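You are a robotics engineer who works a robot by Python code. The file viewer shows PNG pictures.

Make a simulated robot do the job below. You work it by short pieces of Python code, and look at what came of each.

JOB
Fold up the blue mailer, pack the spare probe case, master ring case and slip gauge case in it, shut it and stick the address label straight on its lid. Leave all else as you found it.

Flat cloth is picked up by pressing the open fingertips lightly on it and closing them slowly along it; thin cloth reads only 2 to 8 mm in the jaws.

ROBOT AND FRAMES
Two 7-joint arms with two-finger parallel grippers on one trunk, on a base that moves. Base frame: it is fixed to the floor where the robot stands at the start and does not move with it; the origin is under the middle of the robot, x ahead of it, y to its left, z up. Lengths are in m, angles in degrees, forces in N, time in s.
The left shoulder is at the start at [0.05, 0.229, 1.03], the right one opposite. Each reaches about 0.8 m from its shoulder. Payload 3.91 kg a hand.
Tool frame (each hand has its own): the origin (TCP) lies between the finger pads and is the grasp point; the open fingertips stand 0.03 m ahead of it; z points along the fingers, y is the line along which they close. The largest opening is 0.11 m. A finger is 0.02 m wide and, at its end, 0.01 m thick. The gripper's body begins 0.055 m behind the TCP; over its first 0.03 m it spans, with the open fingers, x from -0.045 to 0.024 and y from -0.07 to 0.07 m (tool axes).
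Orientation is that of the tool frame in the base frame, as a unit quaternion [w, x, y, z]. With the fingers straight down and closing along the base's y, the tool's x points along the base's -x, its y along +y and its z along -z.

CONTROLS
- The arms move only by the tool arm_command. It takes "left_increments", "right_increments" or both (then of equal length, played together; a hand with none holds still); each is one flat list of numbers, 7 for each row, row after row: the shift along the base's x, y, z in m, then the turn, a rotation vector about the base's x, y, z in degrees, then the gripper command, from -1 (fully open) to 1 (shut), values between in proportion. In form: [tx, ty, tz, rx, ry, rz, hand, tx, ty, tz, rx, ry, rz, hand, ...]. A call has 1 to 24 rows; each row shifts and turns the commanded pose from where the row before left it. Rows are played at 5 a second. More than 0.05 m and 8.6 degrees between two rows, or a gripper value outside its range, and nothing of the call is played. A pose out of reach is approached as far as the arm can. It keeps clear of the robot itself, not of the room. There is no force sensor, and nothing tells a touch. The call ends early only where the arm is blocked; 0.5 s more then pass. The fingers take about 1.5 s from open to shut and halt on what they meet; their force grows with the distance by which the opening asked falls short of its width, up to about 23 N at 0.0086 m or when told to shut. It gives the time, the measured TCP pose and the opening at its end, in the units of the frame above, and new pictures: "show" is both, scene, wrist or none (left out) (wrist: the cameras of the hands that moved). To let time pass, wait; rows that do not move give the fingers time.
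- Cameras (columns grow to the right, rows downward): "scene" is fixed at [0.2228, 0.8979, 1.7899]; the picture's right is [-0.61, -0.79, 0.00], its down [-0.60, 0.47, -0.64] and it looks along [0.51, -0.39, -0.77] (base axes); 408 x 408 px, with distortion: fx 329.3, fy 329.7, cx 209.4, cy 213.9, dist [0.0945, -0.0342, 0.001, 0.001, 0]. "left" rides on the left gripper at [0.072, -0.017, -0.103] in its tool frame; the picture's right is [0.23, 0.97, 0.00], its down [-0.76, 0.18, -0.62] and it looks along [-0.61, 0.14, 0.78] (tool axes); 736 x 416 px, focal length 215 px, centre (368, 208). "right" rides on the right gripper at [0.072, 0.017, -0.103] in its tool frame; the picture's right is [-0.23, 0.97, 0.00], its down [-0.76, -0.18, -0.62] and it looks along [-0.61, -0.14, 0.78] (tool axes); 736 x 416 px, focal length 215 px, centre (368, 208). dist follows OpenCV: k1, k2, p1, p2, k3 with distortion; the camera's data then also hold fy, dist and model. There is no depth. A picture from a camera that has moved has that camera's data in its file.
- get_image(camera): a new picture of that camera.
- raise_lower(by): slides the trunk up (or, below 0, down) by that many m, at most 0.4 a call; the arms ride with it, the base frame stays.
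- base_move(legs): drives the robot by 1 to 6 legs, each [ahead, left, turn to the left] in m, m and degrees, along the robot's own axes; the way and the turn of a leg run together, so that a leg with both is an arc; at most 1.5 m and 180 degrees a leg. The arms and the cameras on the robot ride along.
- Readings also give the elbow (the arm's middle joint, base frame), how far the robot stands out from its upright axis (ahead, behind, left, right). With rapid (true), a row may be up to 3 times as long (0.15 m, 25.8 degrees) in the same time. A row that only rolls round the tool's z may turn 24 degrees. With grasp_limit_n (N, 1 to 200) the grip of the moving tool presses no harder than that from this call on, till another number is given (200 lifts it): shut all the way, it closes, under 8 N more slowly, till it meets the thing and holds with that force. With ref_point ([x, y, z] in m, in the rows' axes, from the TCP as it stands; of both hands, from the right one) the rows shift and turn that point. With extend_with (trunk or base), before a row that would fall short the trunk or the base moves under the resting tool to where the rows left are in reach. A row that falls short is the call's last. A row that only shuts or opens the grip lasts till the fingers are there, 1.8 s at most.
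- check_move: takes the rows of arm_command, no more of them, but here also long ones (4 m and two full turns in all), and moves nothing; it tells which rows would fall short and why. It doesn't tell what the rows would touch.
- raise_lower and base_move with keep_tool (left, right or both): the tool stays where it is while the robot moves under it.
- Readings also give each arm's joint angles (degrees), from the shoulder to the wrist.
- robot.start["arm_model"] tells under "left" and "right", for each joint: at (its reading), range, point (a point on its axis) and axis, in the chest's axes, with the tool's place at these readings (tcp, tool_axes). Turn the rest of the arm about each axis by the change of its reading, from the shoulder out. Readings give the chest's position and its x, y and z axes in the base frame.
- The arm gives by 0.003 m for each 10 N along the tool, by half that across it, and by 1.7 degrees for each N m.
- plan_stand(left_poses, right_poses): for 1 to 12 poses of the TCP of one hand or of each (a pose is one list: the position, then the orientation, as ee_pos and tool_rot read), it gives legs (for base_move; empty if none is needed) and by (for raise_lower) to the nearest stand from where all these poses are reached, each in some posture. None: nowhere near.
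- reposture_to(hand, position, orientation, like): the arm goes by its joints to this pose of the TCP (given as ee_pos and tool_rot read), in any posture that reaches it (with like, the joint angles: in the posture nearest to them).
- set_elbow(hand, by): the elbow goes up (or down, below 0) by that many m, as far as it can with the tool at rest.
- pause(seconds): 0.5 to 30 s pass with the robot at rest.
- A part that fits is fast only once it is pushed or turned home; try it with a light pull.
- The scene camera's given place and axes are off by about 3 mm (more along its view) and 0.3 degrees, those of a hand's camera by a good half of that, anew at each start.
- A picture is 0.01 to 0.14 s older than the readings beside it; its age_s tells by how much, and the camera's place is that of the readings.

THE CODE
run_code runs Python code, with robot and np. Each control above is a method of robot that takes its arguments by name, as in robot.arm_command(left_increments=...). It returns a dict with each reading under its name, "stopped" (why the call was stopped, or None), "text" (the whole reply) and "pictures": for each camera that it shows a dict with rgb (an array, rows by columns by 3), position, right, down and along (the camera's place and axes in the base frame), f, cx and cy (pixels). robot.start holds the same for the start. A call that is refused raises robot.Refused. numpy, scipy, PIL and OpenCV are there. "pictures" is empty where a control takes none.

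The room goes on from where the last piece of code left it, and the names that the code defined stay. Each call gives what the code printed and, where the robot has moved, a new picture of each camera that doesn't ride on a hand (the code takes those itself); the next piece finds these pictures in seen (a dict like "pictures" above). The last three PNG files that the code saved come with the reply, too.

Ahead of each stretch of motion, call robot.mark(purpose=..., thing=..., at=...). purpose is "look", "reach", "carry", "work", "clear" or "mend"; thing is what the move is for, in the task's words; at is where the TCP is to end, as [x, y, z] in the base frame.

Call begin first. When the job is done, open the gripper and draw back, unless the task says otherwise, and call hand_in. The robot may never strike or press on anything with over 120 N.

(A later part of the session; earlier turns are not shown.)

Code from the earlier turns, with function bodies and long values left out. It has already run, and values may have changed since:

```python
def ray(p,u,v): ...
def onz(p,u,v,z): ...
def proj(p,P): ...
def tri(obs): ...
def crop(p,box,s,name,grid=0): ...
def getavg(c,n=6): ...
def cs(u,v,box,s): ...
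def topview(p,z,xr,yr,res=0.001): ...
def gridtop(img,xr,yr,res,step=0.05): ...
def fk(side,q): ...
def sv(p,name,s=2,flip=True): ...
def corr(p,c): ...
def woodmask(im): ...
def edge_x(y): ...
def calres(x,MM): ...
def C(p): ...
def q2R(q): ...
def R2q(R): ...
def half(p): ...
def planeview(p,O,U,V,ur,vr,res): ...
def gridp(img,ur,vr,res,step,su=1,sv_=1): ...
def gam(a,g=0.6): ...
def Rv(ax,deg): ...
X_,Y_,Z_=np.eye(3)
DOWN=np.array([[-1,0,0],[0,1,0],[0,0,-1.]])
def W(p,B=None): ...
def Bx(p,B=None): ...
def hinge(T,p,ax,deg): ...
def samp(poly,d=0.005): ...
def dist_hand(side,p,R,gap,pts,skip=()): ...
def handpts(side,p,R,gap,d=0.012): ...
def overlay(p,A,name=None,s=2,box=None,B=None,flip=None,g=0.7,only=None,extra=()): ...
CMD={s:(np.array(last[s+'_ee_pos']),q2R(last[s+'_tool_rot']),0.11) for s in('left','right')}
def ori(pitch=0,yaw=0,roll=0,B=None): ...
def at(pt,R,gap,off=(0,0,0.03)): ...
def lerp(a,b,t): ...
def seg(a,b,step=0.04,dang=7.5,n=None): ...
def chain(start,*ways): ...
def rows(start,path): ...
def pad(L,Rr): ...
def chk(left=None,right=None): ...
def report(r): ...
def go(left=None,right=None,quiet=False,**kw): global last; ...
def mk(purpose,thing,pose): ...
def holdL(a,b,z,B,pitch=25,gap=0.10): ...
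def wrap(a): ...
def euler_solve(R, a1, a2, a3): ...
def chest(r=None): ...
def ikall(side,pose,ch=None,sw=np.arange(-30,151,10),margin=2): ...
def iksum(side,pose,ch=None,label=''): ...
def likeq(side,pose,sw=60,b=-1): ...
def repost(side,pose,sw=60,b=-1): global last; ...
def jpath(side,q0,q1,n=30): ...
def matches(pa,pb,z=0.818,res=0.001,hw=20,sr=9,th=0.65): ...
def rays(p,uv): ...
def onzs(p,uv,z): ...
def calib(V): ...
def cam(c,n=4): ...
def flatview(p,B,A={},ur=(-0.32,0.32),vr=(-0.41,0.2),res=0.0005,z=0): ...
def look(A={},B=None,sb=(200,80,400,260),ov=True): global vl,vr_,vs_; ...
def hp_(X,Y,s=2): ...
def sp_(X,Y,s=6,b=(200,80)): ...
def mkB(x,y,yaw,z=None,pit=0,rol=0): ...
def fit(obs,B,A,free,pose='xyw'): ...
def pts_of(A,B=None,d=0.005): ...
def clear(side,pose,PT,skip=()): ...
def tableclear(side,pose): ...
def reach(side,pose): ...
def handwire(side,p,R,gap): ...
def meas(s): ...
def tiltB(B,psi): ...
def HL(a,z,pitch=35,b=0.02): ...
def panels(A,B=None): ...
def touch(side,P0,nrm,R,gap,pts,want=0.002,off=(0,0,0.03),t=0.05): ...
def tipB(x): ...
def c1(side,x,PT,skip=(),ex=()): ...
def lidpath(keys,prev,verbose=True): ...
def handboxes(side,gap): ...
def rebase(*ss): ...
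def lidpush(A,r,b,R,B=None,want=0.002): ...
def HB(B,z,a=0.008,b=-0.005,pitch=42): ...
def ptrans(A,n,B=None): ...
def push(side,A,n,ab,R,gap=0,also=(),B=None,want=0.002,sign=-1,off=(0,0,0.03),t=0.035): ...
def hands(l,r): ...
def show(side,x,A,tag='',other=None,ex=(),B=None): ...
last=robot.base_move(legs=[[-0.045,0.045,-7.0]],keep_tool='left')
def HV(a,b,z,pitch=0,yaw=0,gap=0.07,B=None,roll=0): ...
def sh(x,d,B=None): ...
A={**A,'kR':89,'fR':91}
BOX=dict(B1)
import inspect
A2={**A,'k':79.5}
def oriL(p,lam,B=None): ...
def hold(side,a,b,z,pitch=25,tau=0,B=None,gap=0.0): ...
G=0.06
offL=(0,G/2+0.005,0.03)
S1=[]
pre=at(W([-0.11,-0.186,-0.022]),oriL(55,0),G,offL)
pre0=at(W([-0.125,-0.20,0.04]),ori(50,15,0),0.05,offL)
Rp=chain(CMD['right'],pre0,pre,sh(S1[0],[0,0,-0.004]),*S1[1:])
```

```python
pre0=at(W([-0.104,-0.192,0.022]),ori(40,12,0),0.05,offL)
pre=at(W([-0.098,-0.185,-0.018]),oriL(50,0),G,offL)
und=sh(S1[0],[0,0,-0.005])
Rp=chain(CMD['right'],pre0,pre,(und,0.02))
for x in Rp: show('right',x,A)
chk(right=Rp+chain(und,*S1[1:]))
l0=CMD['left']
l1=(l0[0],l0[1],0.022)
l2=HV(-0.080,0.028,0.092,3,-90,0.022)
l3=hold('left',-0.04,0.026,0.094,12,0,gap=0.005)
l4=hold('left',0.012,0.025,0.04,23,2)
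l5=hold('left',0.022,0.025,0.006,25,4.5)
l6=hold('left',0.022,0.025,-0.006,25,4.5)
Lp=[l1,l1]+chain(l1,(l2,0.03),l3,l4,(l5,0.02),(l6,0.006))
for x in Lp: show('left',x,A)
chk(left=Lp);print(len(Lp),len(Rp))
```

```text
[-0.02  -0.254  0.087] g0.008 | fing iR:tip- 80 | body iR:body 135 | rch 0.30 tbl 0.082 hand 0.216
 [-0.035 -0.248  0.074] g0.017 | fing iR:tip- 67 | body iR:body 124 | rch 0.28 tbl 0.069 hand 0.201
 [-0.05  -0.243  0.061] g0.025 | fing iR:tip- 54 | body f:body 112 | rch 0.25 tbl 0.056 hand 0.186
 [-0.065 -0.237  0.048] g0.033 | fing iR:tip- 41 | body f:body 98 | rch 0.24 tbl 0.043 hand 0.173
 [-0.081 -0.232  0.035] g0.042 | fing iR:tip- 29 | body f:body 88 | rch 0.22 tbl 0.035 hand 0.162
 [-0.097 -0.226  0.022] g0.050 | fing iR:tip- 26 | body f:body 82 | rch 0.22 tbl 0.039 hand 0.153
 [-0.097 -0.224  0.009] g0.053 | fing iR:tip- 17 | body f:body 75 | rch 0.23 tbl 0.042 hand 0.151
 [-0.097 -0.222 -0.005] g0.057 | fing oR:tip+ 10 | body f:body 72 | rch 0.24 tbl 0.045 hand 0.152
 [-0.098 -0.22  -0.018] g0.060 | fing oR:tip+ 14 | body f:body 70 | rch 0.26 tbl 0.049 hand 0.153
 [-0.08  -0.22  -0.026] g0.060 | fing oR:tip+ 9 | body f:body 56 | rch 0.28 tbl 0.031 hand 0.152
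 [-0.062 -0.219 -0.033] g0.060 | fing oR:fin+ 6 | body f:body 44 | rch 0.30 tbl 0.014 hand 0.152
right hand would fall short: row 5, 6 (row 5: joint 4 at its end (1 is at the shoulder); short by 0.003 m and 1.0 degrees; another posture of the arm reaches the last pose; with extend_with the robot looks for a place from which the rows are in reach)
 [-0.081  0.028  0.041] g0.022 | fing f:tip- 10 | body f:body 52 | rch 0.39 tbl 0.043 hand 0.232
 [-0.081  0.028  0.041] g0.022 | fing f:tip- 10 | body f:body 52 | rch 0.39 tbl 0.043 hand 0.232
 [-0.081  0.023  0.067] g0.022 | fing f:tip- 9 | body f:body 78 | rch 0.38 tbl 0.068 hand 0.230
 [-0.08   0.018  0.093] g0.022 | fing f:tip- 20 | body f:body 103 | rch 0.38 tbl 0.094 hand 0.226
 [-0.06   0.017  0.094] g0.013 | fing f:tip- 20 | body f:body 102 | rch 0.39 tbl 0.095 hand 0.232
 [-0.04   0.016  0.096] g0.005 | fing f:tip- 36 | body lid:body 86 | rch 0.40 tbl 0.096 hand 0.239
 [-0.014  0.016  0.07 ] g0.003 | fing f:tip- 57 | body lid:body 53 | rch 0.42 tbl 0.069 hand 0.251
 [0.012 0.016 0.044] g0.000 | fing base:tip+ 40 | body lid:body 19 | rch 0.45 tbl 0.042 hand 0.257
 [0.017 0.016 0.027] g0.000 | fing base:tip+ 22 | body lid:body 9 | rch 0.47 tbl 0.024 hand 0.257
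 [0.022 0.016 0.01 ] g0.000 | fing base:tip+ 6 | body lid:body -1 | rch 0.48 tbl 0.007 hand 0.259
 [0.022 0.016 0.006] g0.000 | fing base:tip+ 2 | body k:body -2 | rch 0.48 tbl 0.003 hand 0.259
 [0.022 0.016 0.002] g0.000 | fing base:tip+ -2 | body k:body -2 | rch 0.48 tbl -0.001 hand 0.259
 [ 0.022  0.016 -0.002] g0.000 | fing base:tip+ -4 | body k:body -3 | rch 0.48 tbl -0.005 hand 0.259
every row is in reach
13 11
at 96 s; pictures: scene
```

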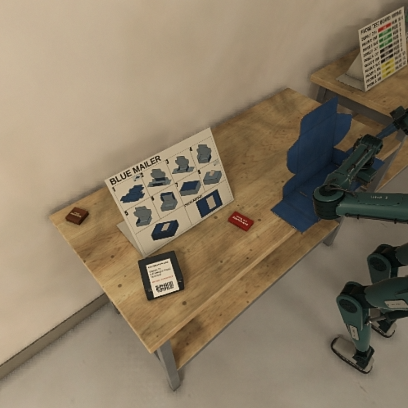

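```python
pre0=at(W([-0.102,-0.192,0.018]),ori(33,12,0),0.05,offL)
pre=at(W([-0.099,-0.185,-0.020]),oriL(48,0),G,offL)
Rp=chain(CMD['right'],pre0,pre,(und,0.02))
r=robot.check_move(right_increments=rows(CMD['right'],Rp+chain(und,*S1[1:])[:24-len(Rp)]))['text'];print(r)
for x in Rp[4:]: show('right',x,A)
if 'every row' in r:
    mk('reach','blue mailer: hold the base, get under the right side flap',und)
    go(left=Lp,right=Rp)
    look({**A,'k':77},BOX)
```

```text
every row is in reach
 [-0.079 -0.232  0.032] g0.042 | fing iR:tip- 26 | body f:body 81 | rch 0.23 tbl 0.033 hand 0.158
 [-0.095 -0.226  0.018] g0.050 | fing iR:tip- 21 | body f:body 72 | rch 0.23 tbl 0.036 hand 0.149
 [-0.096 -0.224  0.005] g0.053 | fing iR:tip- 14 | body f:body 67 | rch 0.23 tbl 0.040 hand 0.148
 [-0.097 -0.222 -0.008] g0.057 | fing oR:tip+ 10 | body f:body 67 | rch 0.24 tbl 0.044 hand 0.150
 [-0.099 -0.22  -0.02 ] g0.060 | fing oR:tip+ 16 | body f:body 68 | rch 0.26 tbl 0.049 hand 0.152
 [-0.081 -0.22  -0.027] g0.060 | fing oR:tip+ 10 | body f:body 56 | rch 0.28 tbl 0.031 hand 0.152
 [-0.062 -0.219 -0.033] g0.060 | fing oR:fin+ 6 | body f:body 44 | rch 0.30 tbl 0.014 hand 0.152
left [ 0.703  -0.0564  0.854 ] err mm [0.5 0.7 5.4] deg [-0.4 -0.2 -0.1] gap 0.0001 q [59.6, 23.8, -73.7, 83.3, 81.7, -72.6, -40.5] elb [0.4991, 0.2399, 1.0376]
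right [ 0.608  -0.3123  0.8059] err mm [ 0.2 -0.6 -1.5] deg [-0.3  0.2 -0.1] gap 0.0598 q [-34.5, 10.4, -9.5, 129.5, -18.8, -42.5, 26.9] elb [0.1727, -0.4316, 0.9184]
t 99.7 chest [0.2397, -0.1388, 1.1797] stopped None
at 100 s; pictures: scene, a.png, b.png, c.png
```

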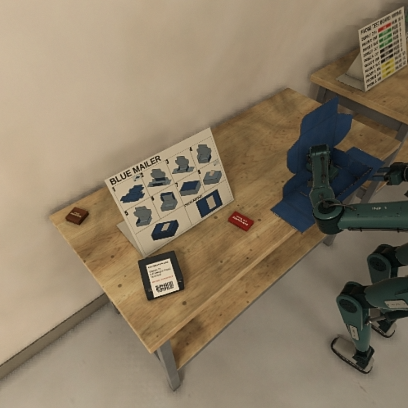

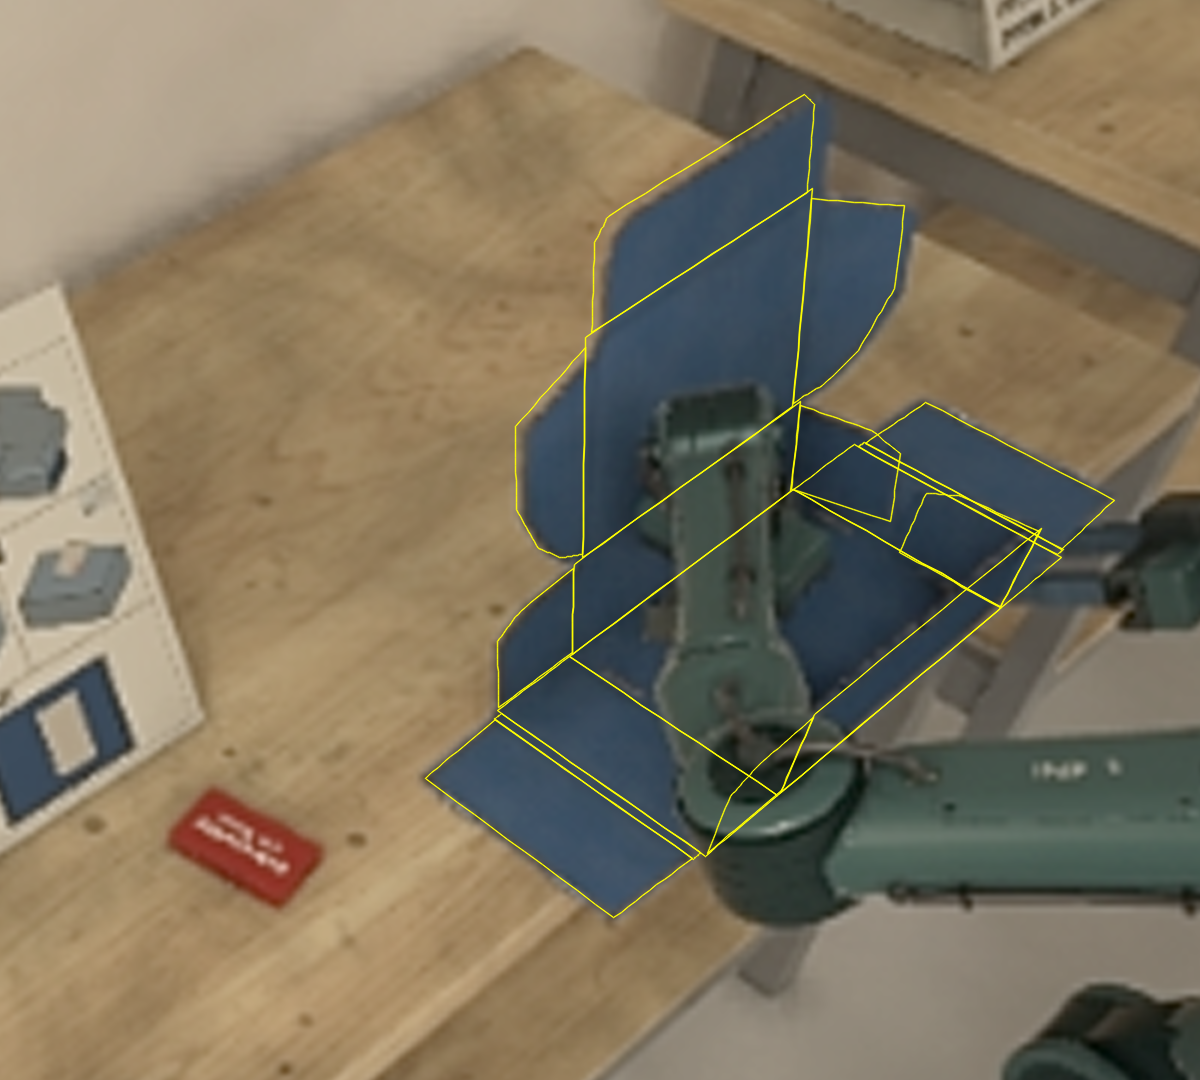

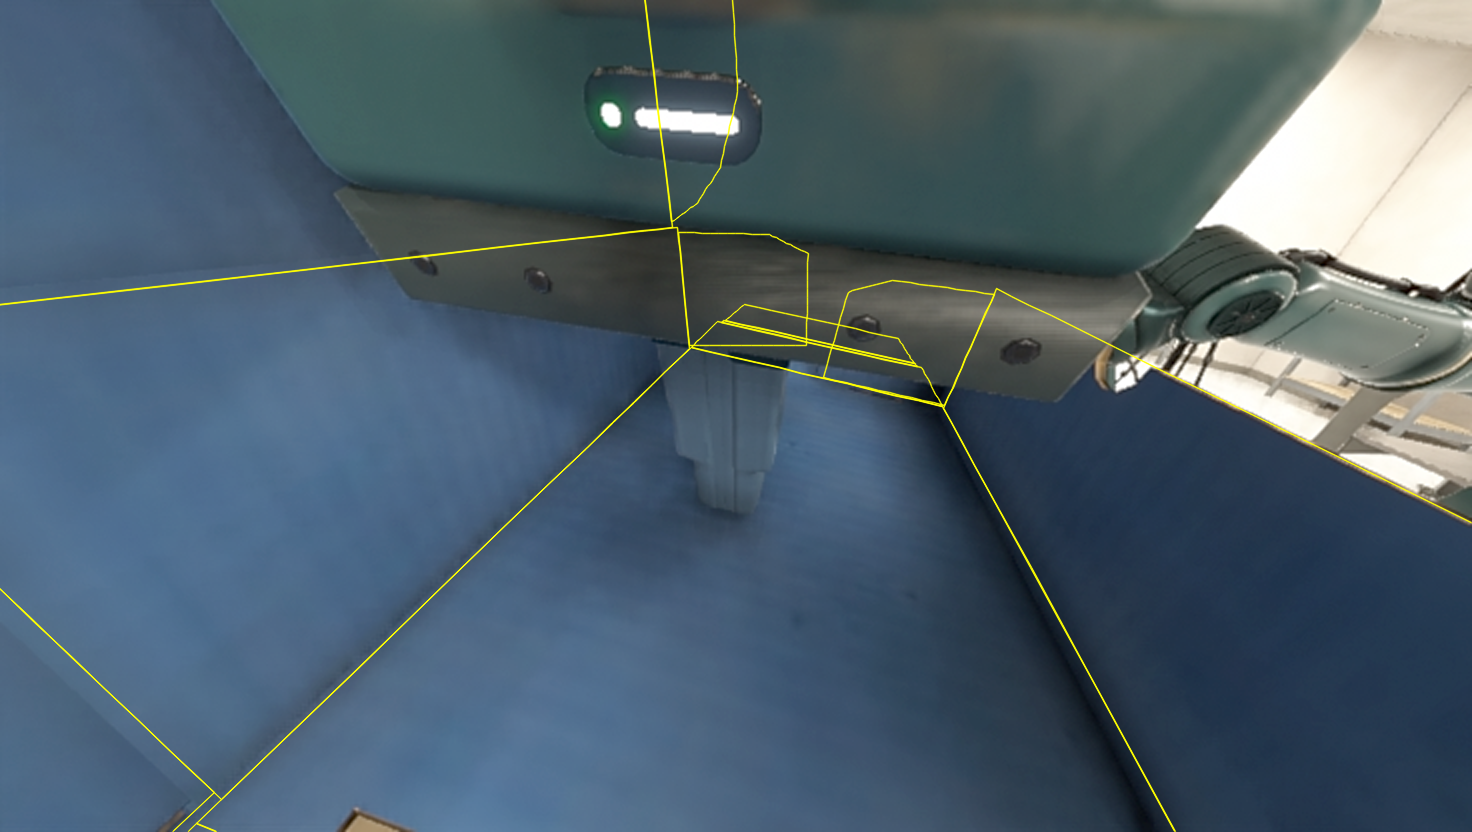

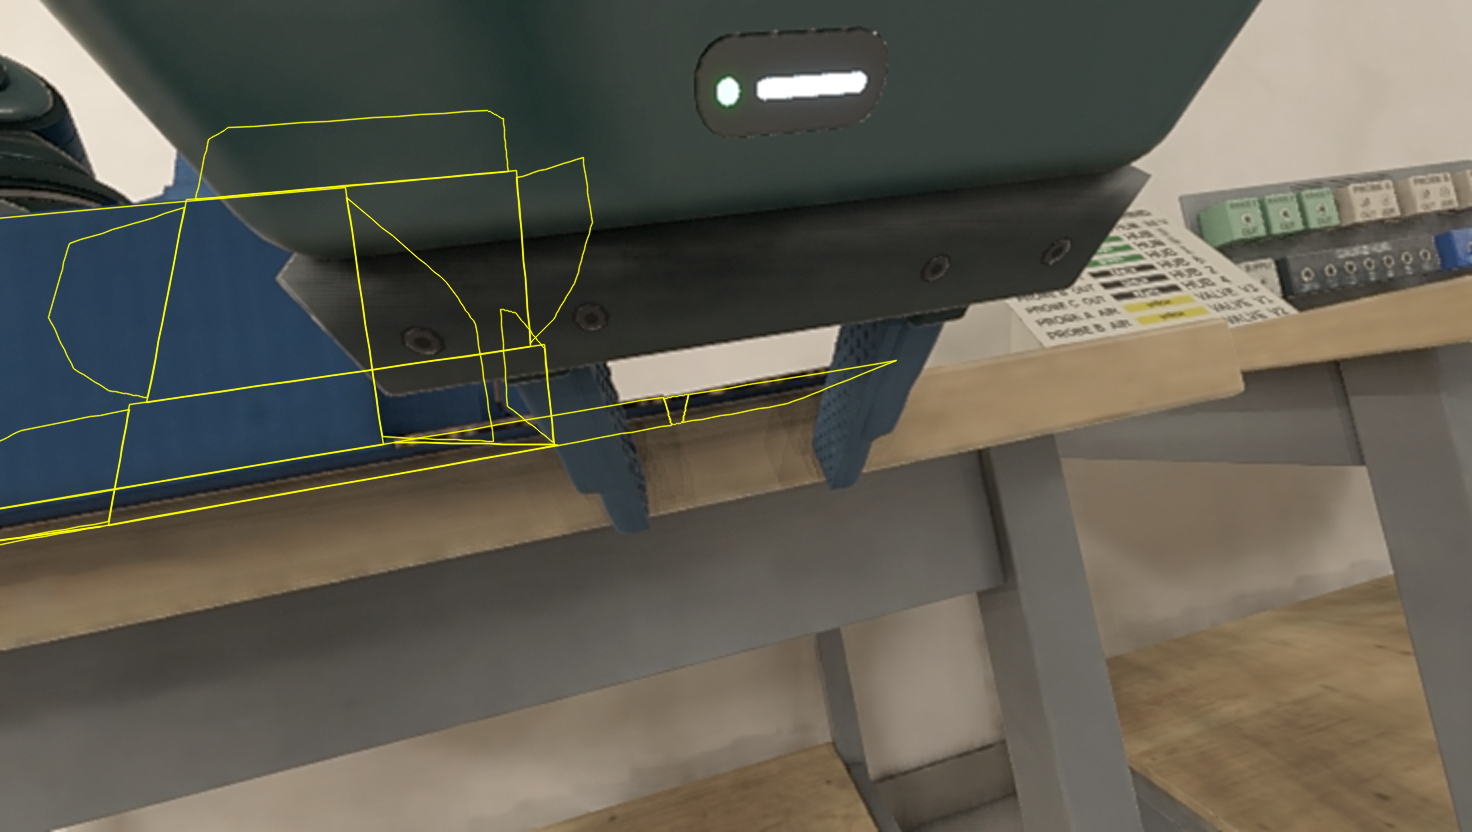

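```python
l7=hold('left',0.022,0.025,-0.009,25,8.5)
Rp=chain(CMD['right'],*[(x,0.012) for x in S1[1:4]])
Rp=[CMD['right']]+Rp
Lp=seg(CMD['left'],l7,n=3)
mk('work','blue mailer: raise the right side wall',Rp[-1])
go(left=Lp,right=Rp)
look({**A,'k':77,'oR':45},BOX)
```

```text
left [ 0.7078 -0.0582  0.8546] err mm [ 3.1 -1.2  9.2] deg [-0.4 -0.7  0. ] gap 0.0001 q [60.1, 21.6, -73.0, 78.6, 84.8, -75.1, -42.3] elb [0.5037, 0.224, 1.0371]
right [ 0.6104 -0.317   0.8586] err mm [-0.3 -1.6  0. ] deg [-0.3  0.1  0. ] gap 0.0594 q [-32.5, 15.8, -6.2, 139.2, -4.2, -52.8, 27.2] elb [0.1872, -0.4608, 0.9194]
t 101.5 chest [0.2399, -0.1392, 1.1796] stopped None
at 101 s; pictures: scene, a.png, b.png, c.png
```

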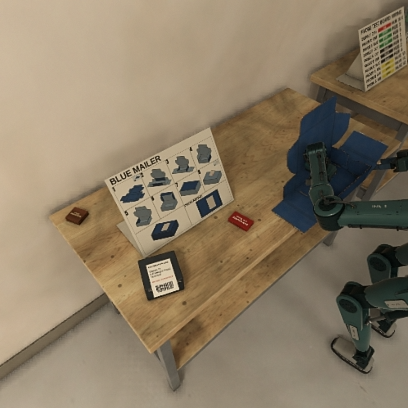

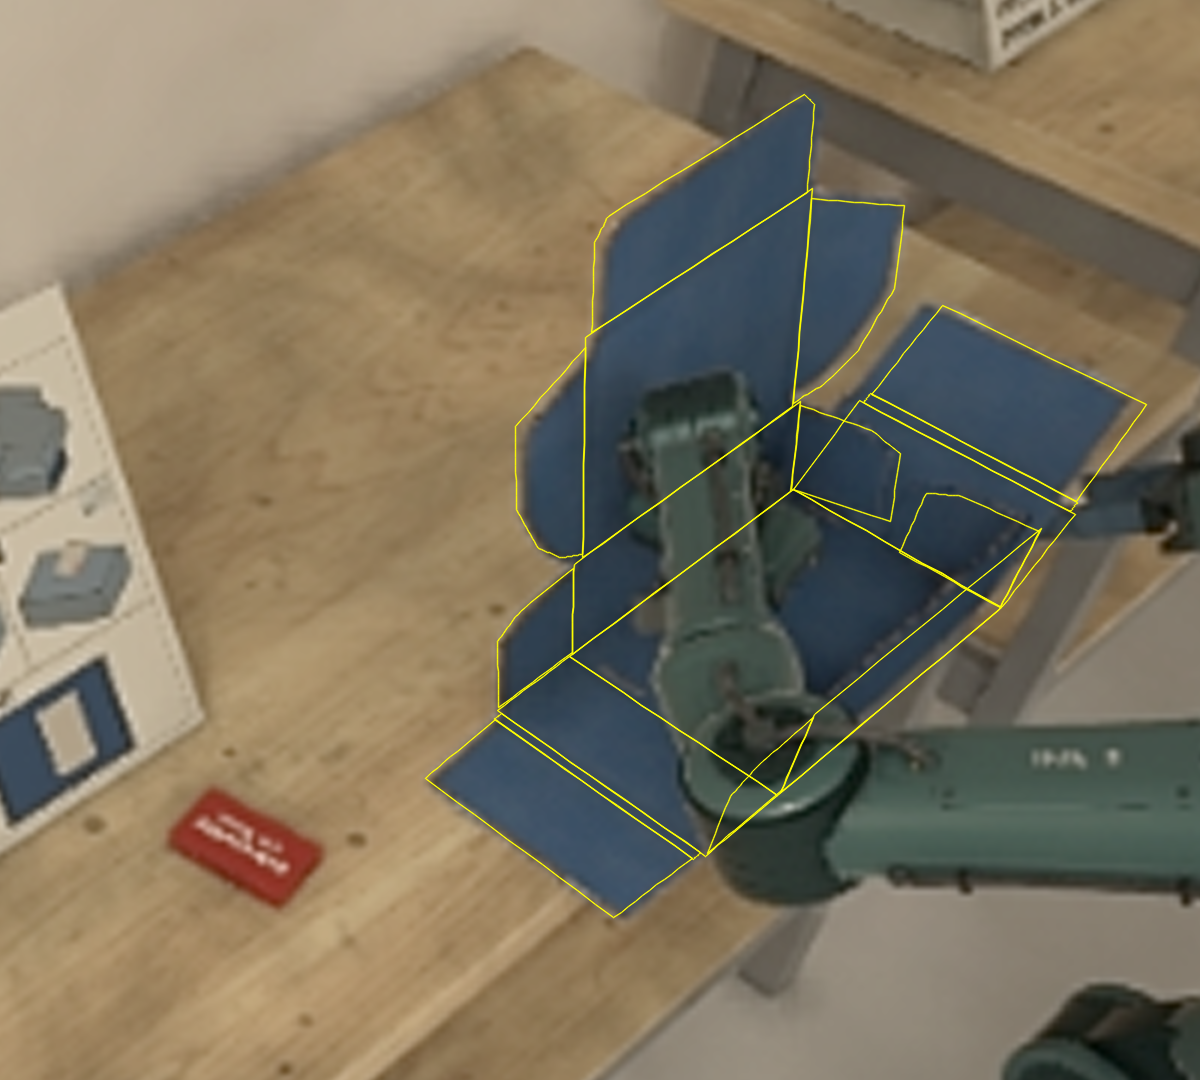

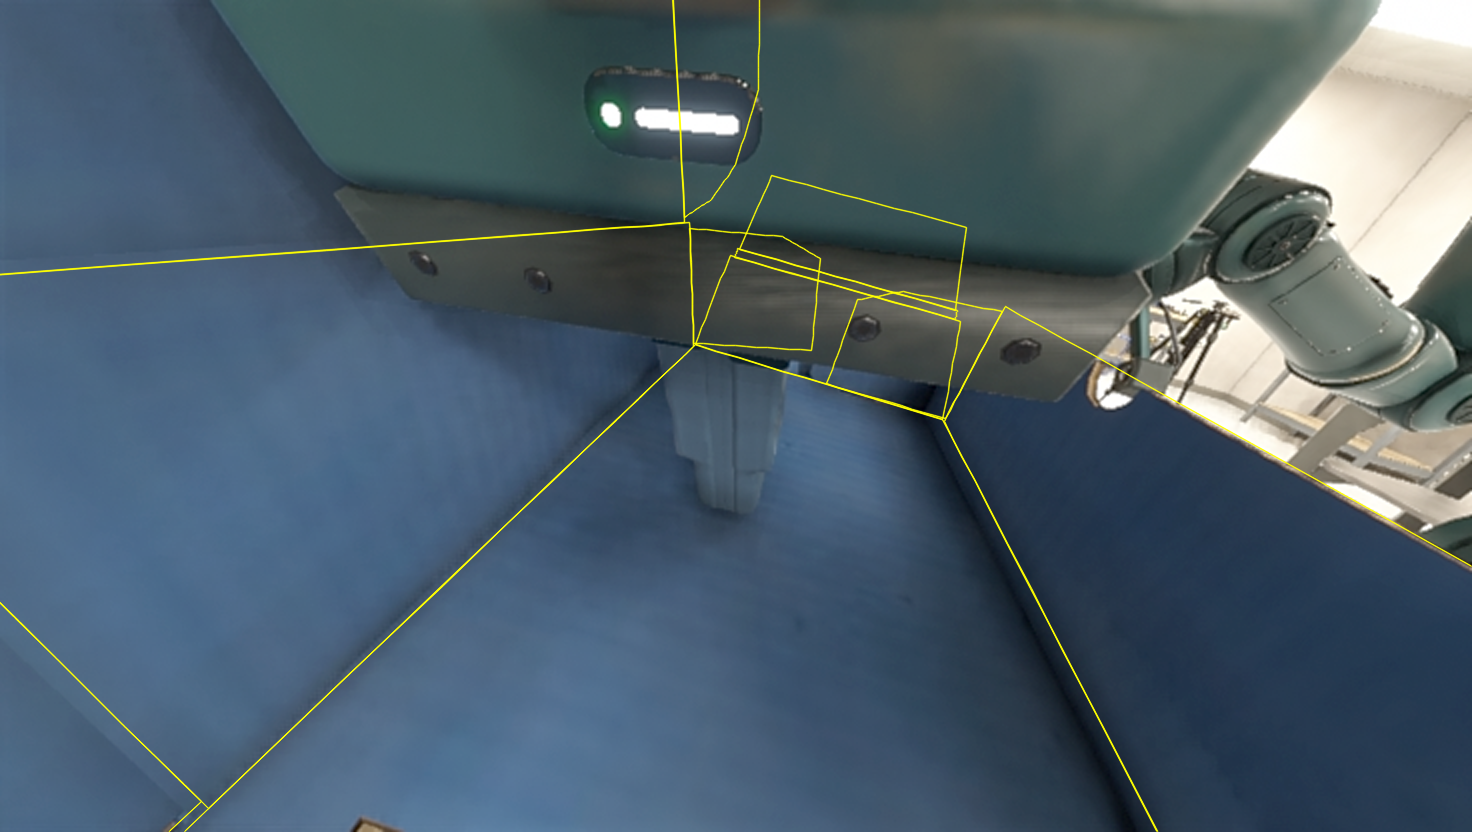

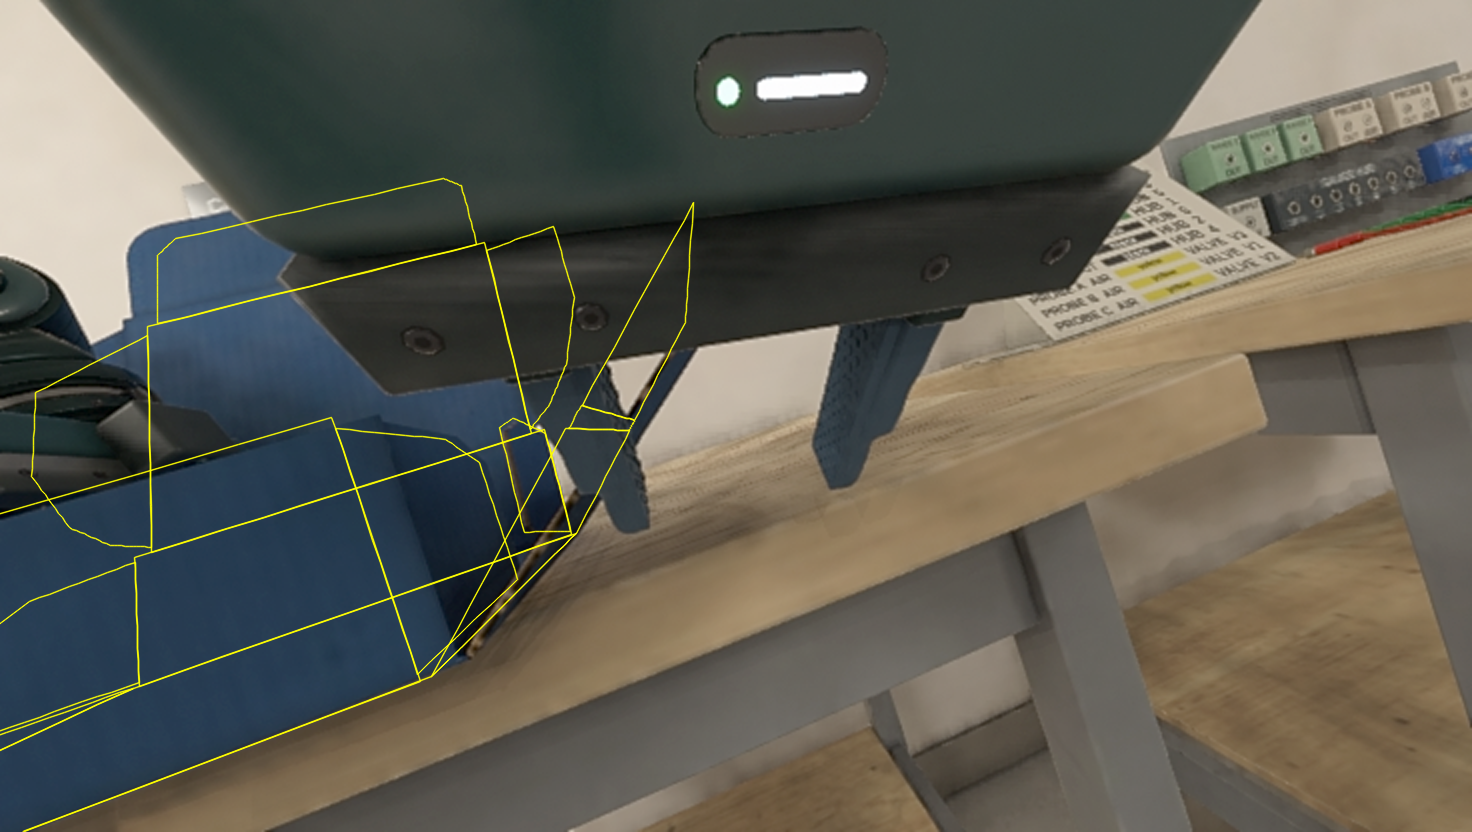

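```python
overlay(vs_,None,'a.png',6,(220,60,408,250))
overlay(vr_,None,'c.png',5,(380,60,620,260),flip=2)
obs=[(vs_,'iL',2,sp_(437,785,6,(220,60))),(vs_,'iL',3,sp_(624,917,6,(220,60))),(vs_,'iR',2,sp_(922,303,6,(220,60))),(vs_,'iR',3,sp_(1123,395,6,(220,60))),
 (vr_,'base',0,hp_(468,657)),(vr_,'k',1,hp_(540,428)),(vs_,'dR',4,sp_(900,206,6,(220,60))),(vs_,'lid',2,sp_(593,342,6,(220,60)))]
Bn,An=fit(obs,BOX,{**A,'k':77,'oR':45},['oR','k'])
overlay(vs_,An,'b.png',6,(220,60,408,250),B=Bn)
```

```text
{'x': 0.6608, 'y': -0.1018, 'w': 6.3794, 'oR': 52.1697, 'k': 91.4446} res [26.2, 25.7, 23.7, 23.2, 12.9, 3.9, 26.4, 27.1]
at 101 s; pictures: a.png, c.png, b.png
```

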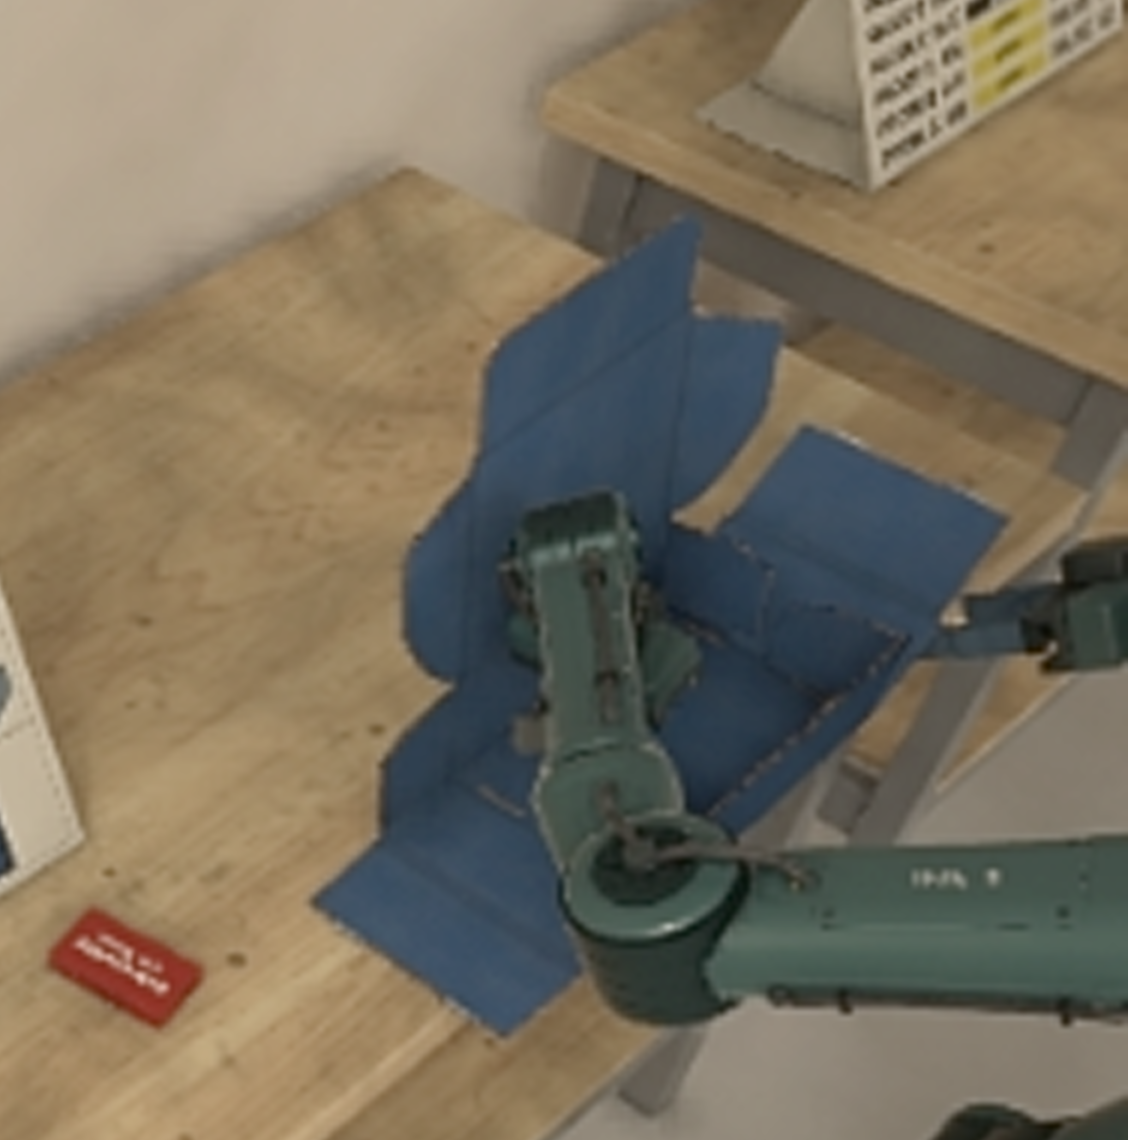

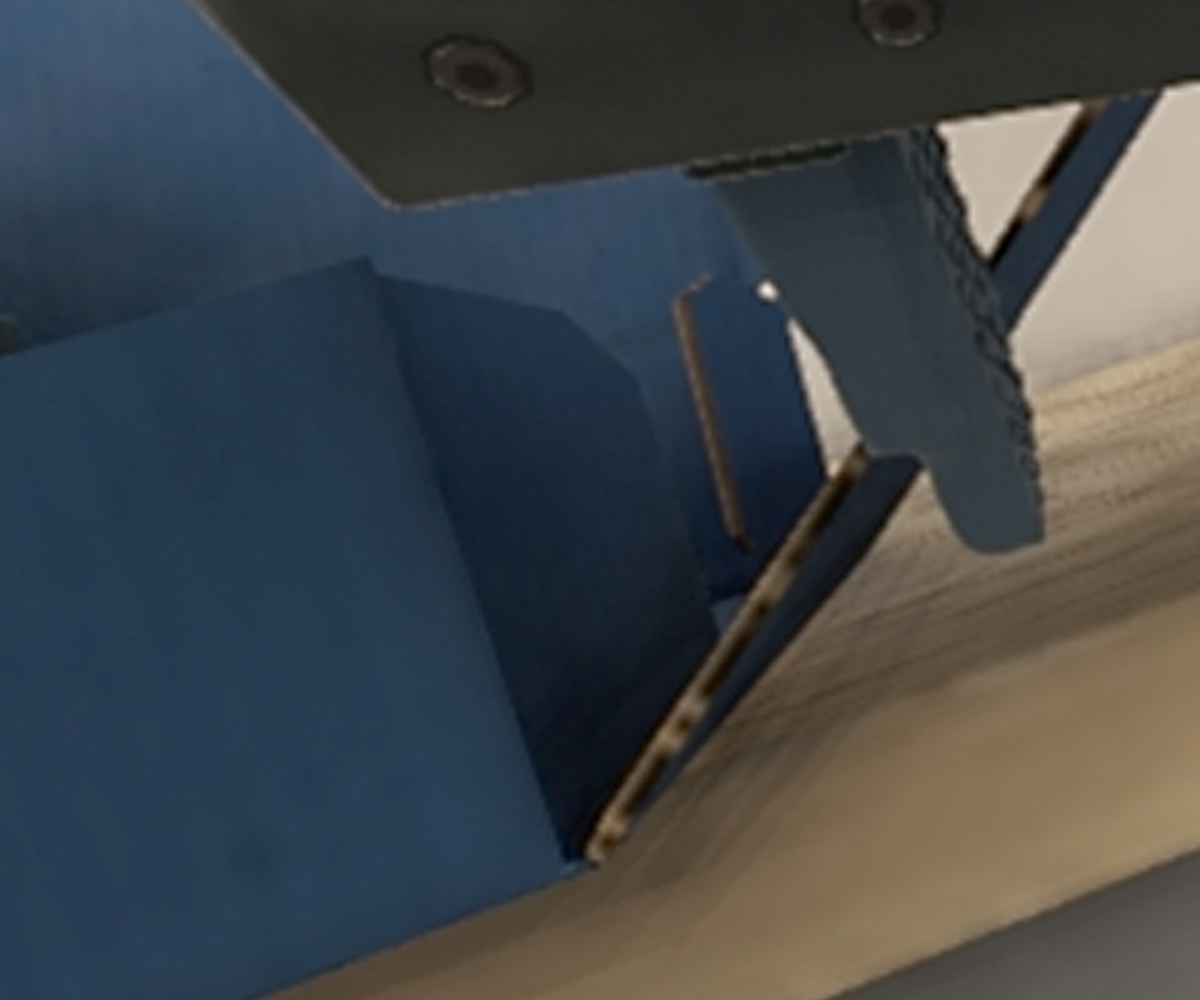

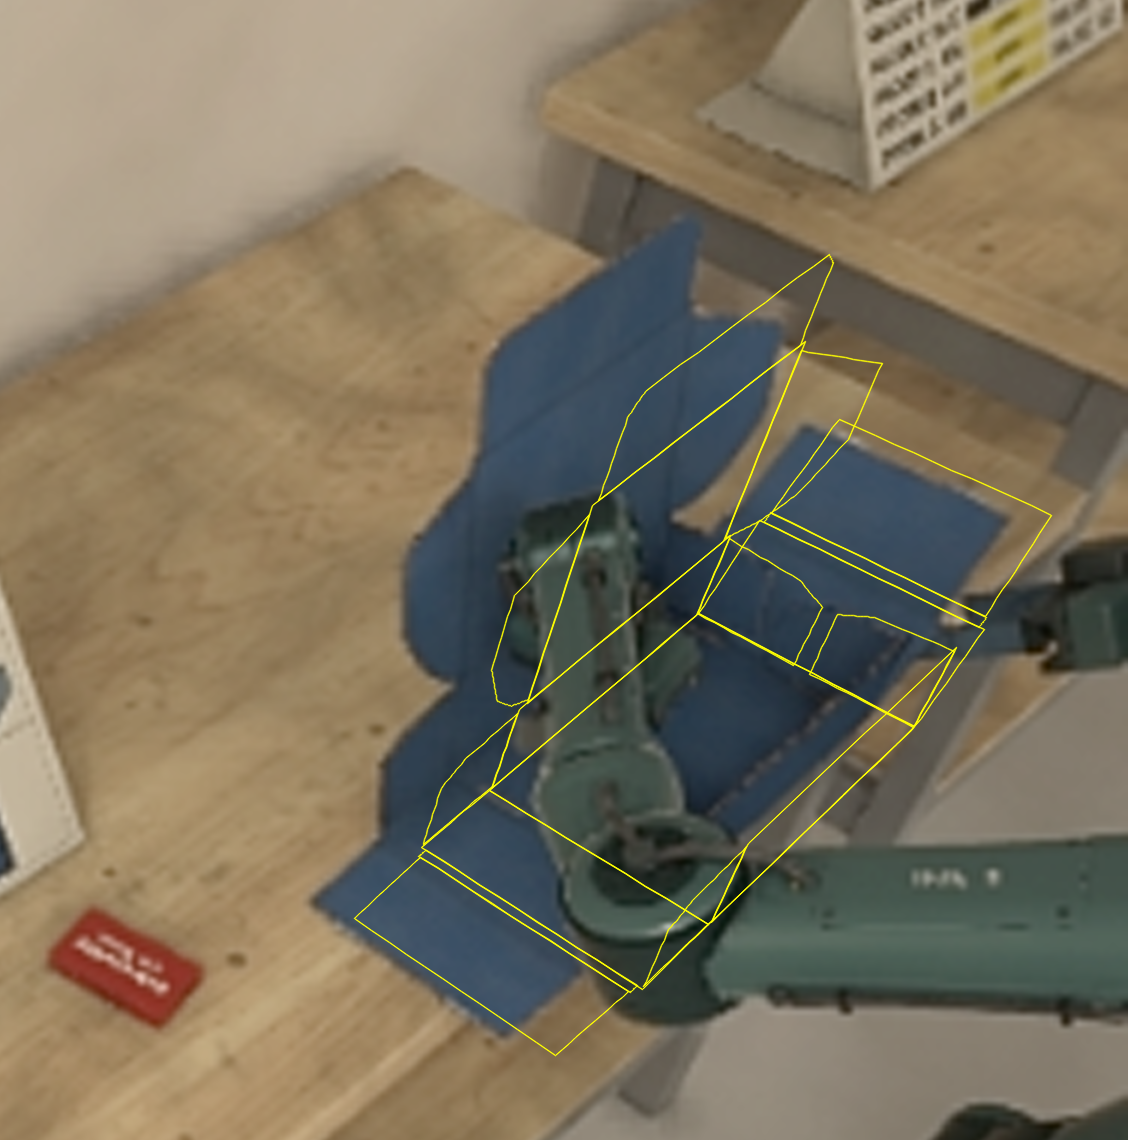

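```python
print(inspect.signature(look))
SB=(220,60)
def hz_(X,Y,s,box): 
    "pixel from a flipped crop of a hand picture"
    return np.array([box[2]-(X+0.5)/s-0.5+0.0,box[3]-(Y+0.5)/s-0.5])
hb=(380,60,620,260)
obs=[(vs_,'iL',2,sp_(313,903,6,SB)),(vs_,'iL',3,sp_(505,1037,6,SB)),(vs_,'iR',2,sp_(803,424,6,SB)),(vs_,'iR',3,sp_(1009,520,6,SB)),
 (vr_,'base',0,hz_(592,862,5,hb)),(vr_,'k',1,hz_(768,295,5,hb)),(vs_,'dR',4,sp_(780,323,6,SB)),(vs_,'lid',2,sp_(474,462,6,SB)),(vr_,'f',1,hz_(372,260,5,hb))]
Bn,An=fit(obs,BOX,{**A,'k':77,'oR':45},['oR','k','f'])
Bn,An=fit(obs,BOX,{**A,'k':77,'oR':45},['oR','k','f'],pose='xywzr')
look(An,Bn)
```

```text
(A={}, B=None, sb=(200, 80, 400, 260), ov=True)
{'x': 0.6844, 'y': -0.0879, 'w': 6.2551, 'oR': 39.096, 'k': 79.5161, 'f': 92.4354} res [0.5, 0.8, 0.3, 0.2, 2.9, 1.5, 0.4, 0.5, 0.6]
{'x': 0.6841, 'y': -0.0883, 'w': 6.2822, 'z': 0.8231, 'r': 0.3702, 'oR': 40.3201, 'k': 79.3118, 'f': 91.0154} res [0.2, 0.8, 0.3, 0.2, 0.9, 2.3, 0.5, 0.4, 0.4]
at 101 s; pictures: a.png, b.png, c.png
```

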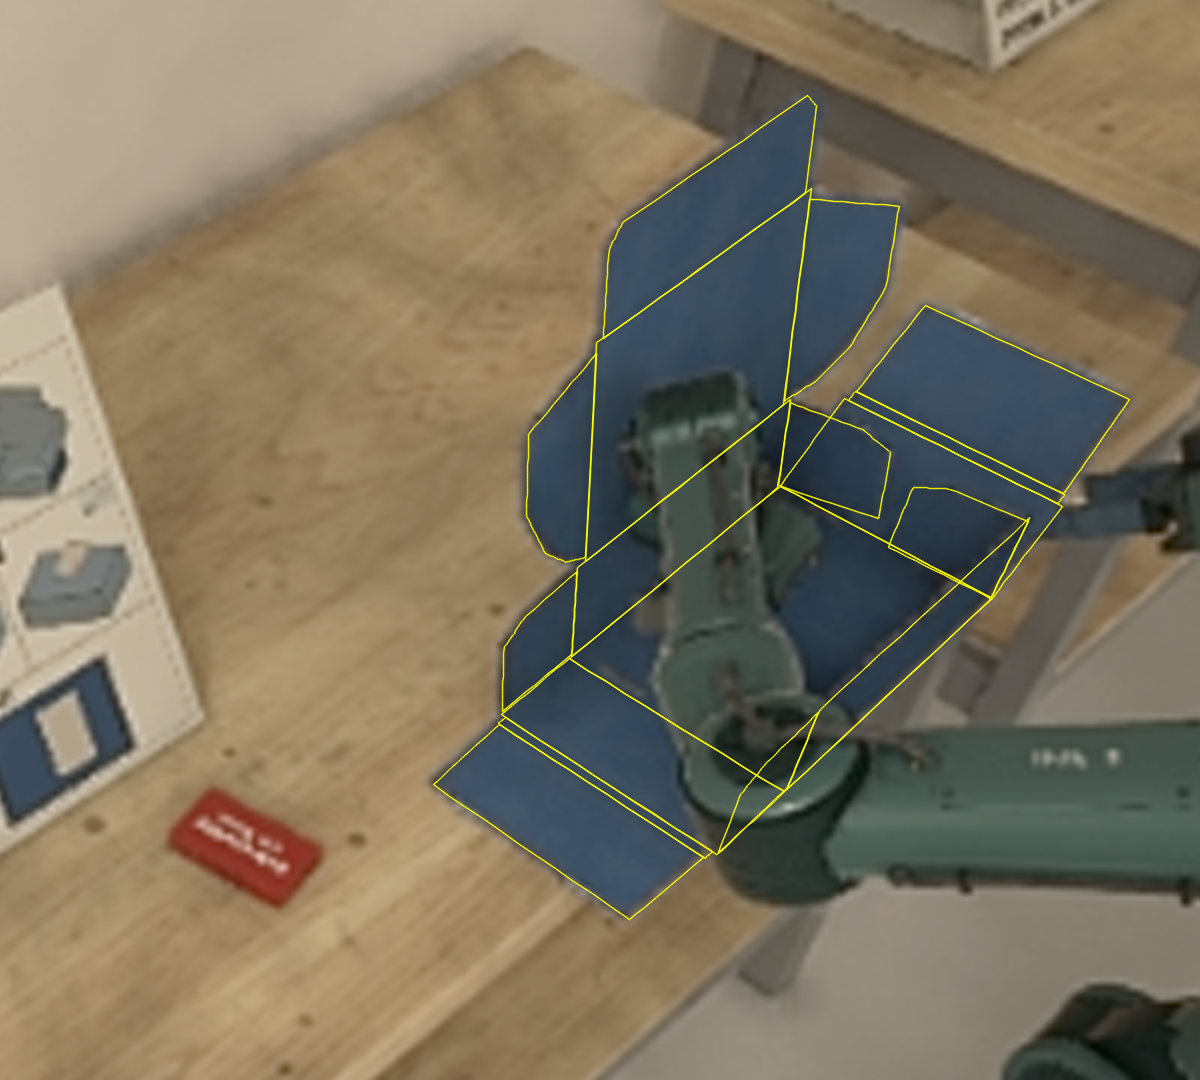

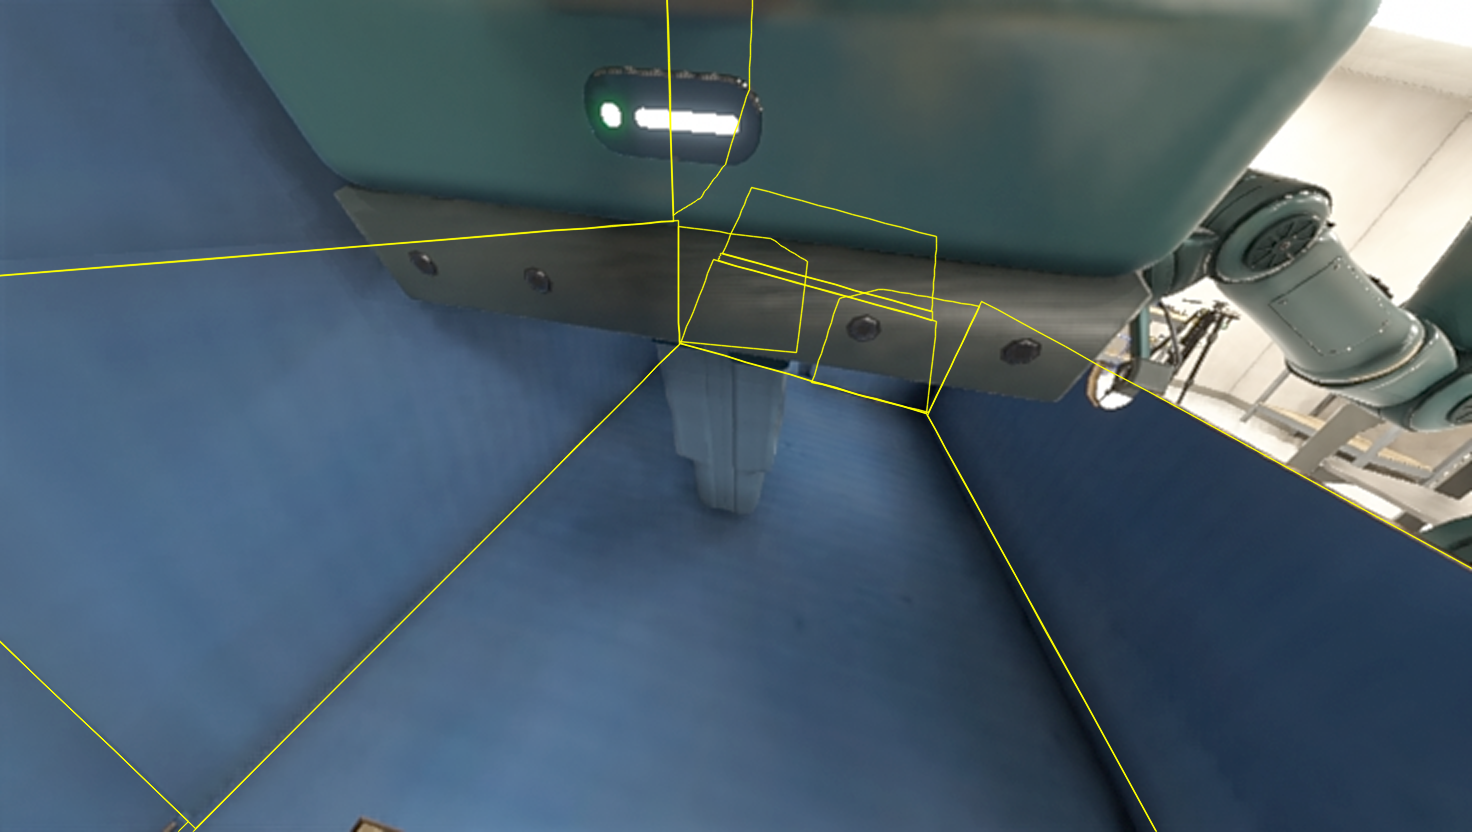

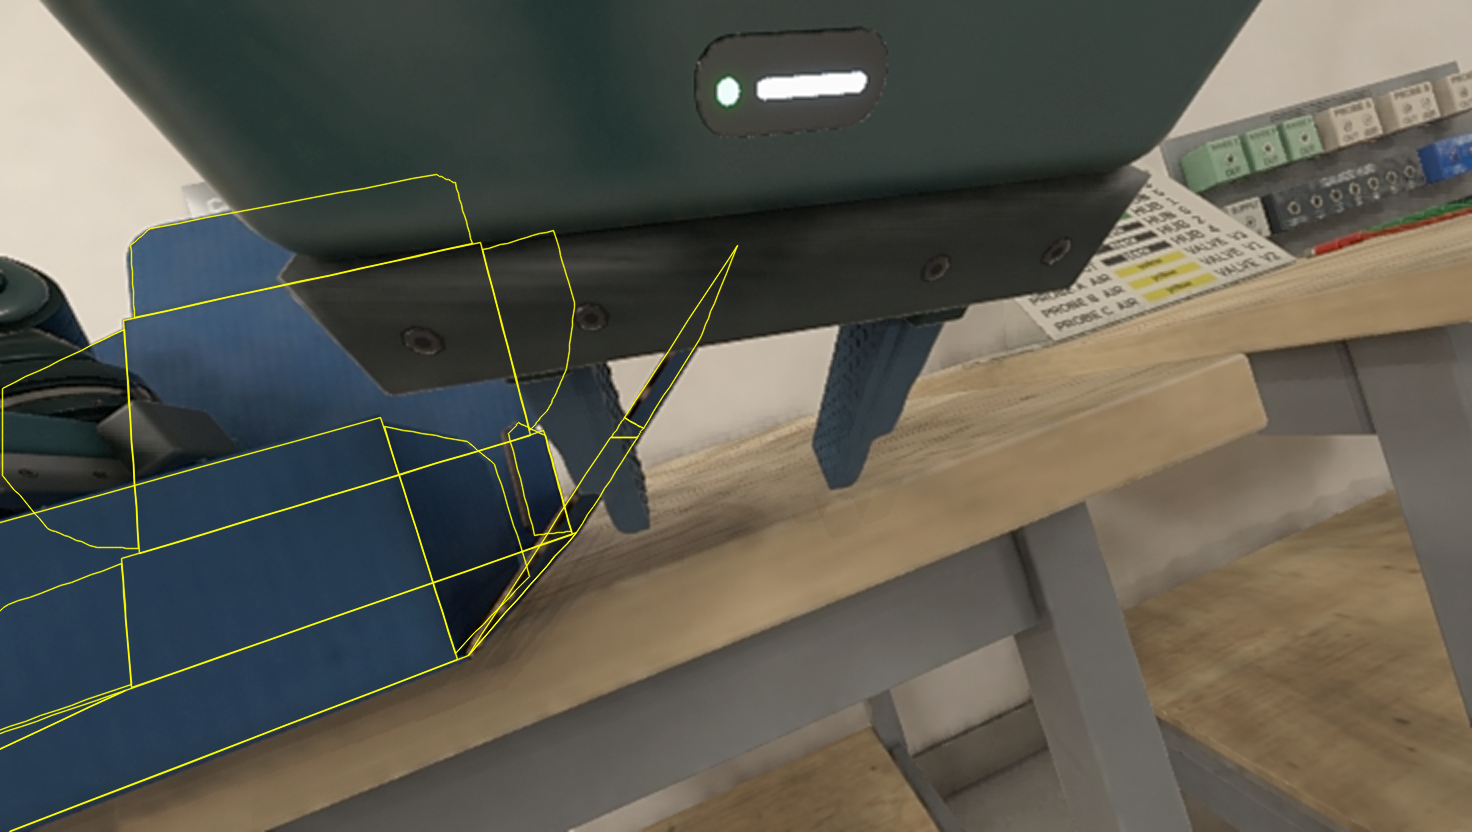

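```python
from scipy.spatial import cKDTree
BOX=mkB(0.6843,-0.0881,6.27);A.update(k=79.4,f=91,oR=40)
def pdist(A,n1,n2,B=None):
    P=panels(A,B);a=np.vstack([samp(P[n],0.001) for n in n1]);b=np.vstack([samp(P[n],0.001) for n in n2]);return cKDTree(a).query(b)[0].min()
for k in(79.4,77.5):
    print(k,[round(pdist({**A,'k':k,'oR':t},['oR','iR'],['dR'])*1000,1) for t in range(60,92,4)])
show('left',meas('left'),A,ex=('base',));show('right',meas('right'),A)
S2=[]
for th,p,lam,ins in[(50,53,11,0.017),(60,50,18,0.022),(75,45,27,0.028),(88,38,34,0.036)]:
    AA={**A,'oR':th}
    x,part=push('right',AA,'oR',(-0.0825+ins,-0.184),oriL(p,lam),G,also=('sR','iR'),off=offL,t=0.05,want=0.0012)
    S2.append(x);show('right',x,AA,'%d %s'%(th,part))
    print('    Ltip',np.round(Bx(x[0]+x[1]@np.array(offL)),3))
print('now',np.round(Bx(CMD['right'][0]+CMD['right'][1]@np.array(offL)),3))
chk(right=chain(CMD['right'],*S2))
```

```text
79.4 [np.float64(30.8), np.float64(23.5), np.float64(14.6), np.float64(5.5), np.float64(4.5), np.float64(6.8), np.float64(9.1), np.float64(11.0)]
77.5 [np.float64(31.5), np.float64(24.4), np.float64(16.8), np.float64(9.9), np.float64(8.1), np.float64(10.0), np.float64(12.0), np.float64(13.7)]
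 [0.022 0.014 0.004] g0.000 | fing k:fin+ 45 | body lid:body -8 | rch 0.50 tbl 0.001 hand 0.201
 [-0.074 -0.218  0.017] g0.059 | fing oR:tip+ 3 | body iR:bodb 41 | rch 0.25 tbl 0.018 hand 0.205
50 tip+ [-0.065 -0.211  0.027] g0.060 | fing sR:tip+ 1 | body iR:bodb 30 | rch 0.25 tbl 0.014 hand 0.197
    Ltip [-0.065 -0.176  0.034]
60 fin+ [-0.06  -0.203  0.031] g0.060 | fing iR:fin+ 2 | body iR:bodb 21 | rch 0.25 tbl 0.013 hand 0.190
    Ltip [-0.06  -0.17   0.042]
75 fin+ [-0.055 -0.18   0.038] g0.060 | fing oR:fin+ 1 | body iR:body 21 | rch 0.26 tbl 0.016 hand 0.170
    Ltip [-0.055 -0.149  0.054]
88 tip+ [-0.047 -0.165  0.038] g0.060 | fing oR:tip+ 2 | body iR:body 22 | rch 0.27 tbl 0.013 hand 0.156
    Ltip [-0.046 -0.136  0.058]
now [-0.072 -0.182  0.022]
every row is in reach
at 101 s; pictures: scene
```

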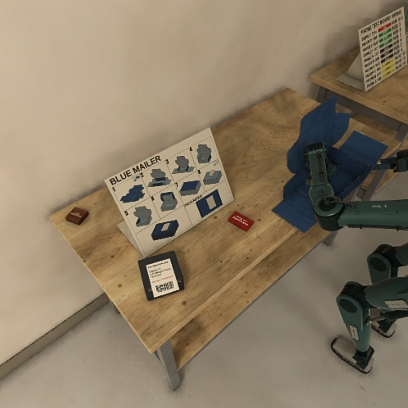

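```python
m=meas('left')
def toolray(p,m,uv):
    d=ray(p,uv);d=np.array(d).reshape(-1,3)[-1];return m[1].T@(p['position']-m[0]),m[1].T@d
for nm,XY in[('rail front L',(412,297)),('rail front R',(1057,400)),('rail back L',(336,190)),('rail back R',(1149,295)),('body L',(335,168)),('body R',(1195,240))]:
    o,d=toolray(vl,m,hp_(*XY))
    print(nm,'z=-.055:',np.round(o+d*(-0.055-o[2])/d[2],4),' x=.02:',np.round(o+d*(0.02-o[0])/d[0],4),' x=.024:',np.round(o+d*(0.024-o[0])/d[0],4))
```

```text
Traceback (most recent call last):
  File "code75", line 5, in <module>
    o,d=toolray(vl,m,hp_(*XY))
        ~~~~~~~^^^^^^^^^^^^^^^
  File "code75", line 3, in toolray
    d=ray(p,uv);d=np.array(d).reshape(-1,3)[-1];return m[1].T@(p['position']-m[0]),m[1].T@d
TypeError: ray() missing 1 required positional argument: 'v'
at 101 s; pictures: none, as the robot has not moved
```

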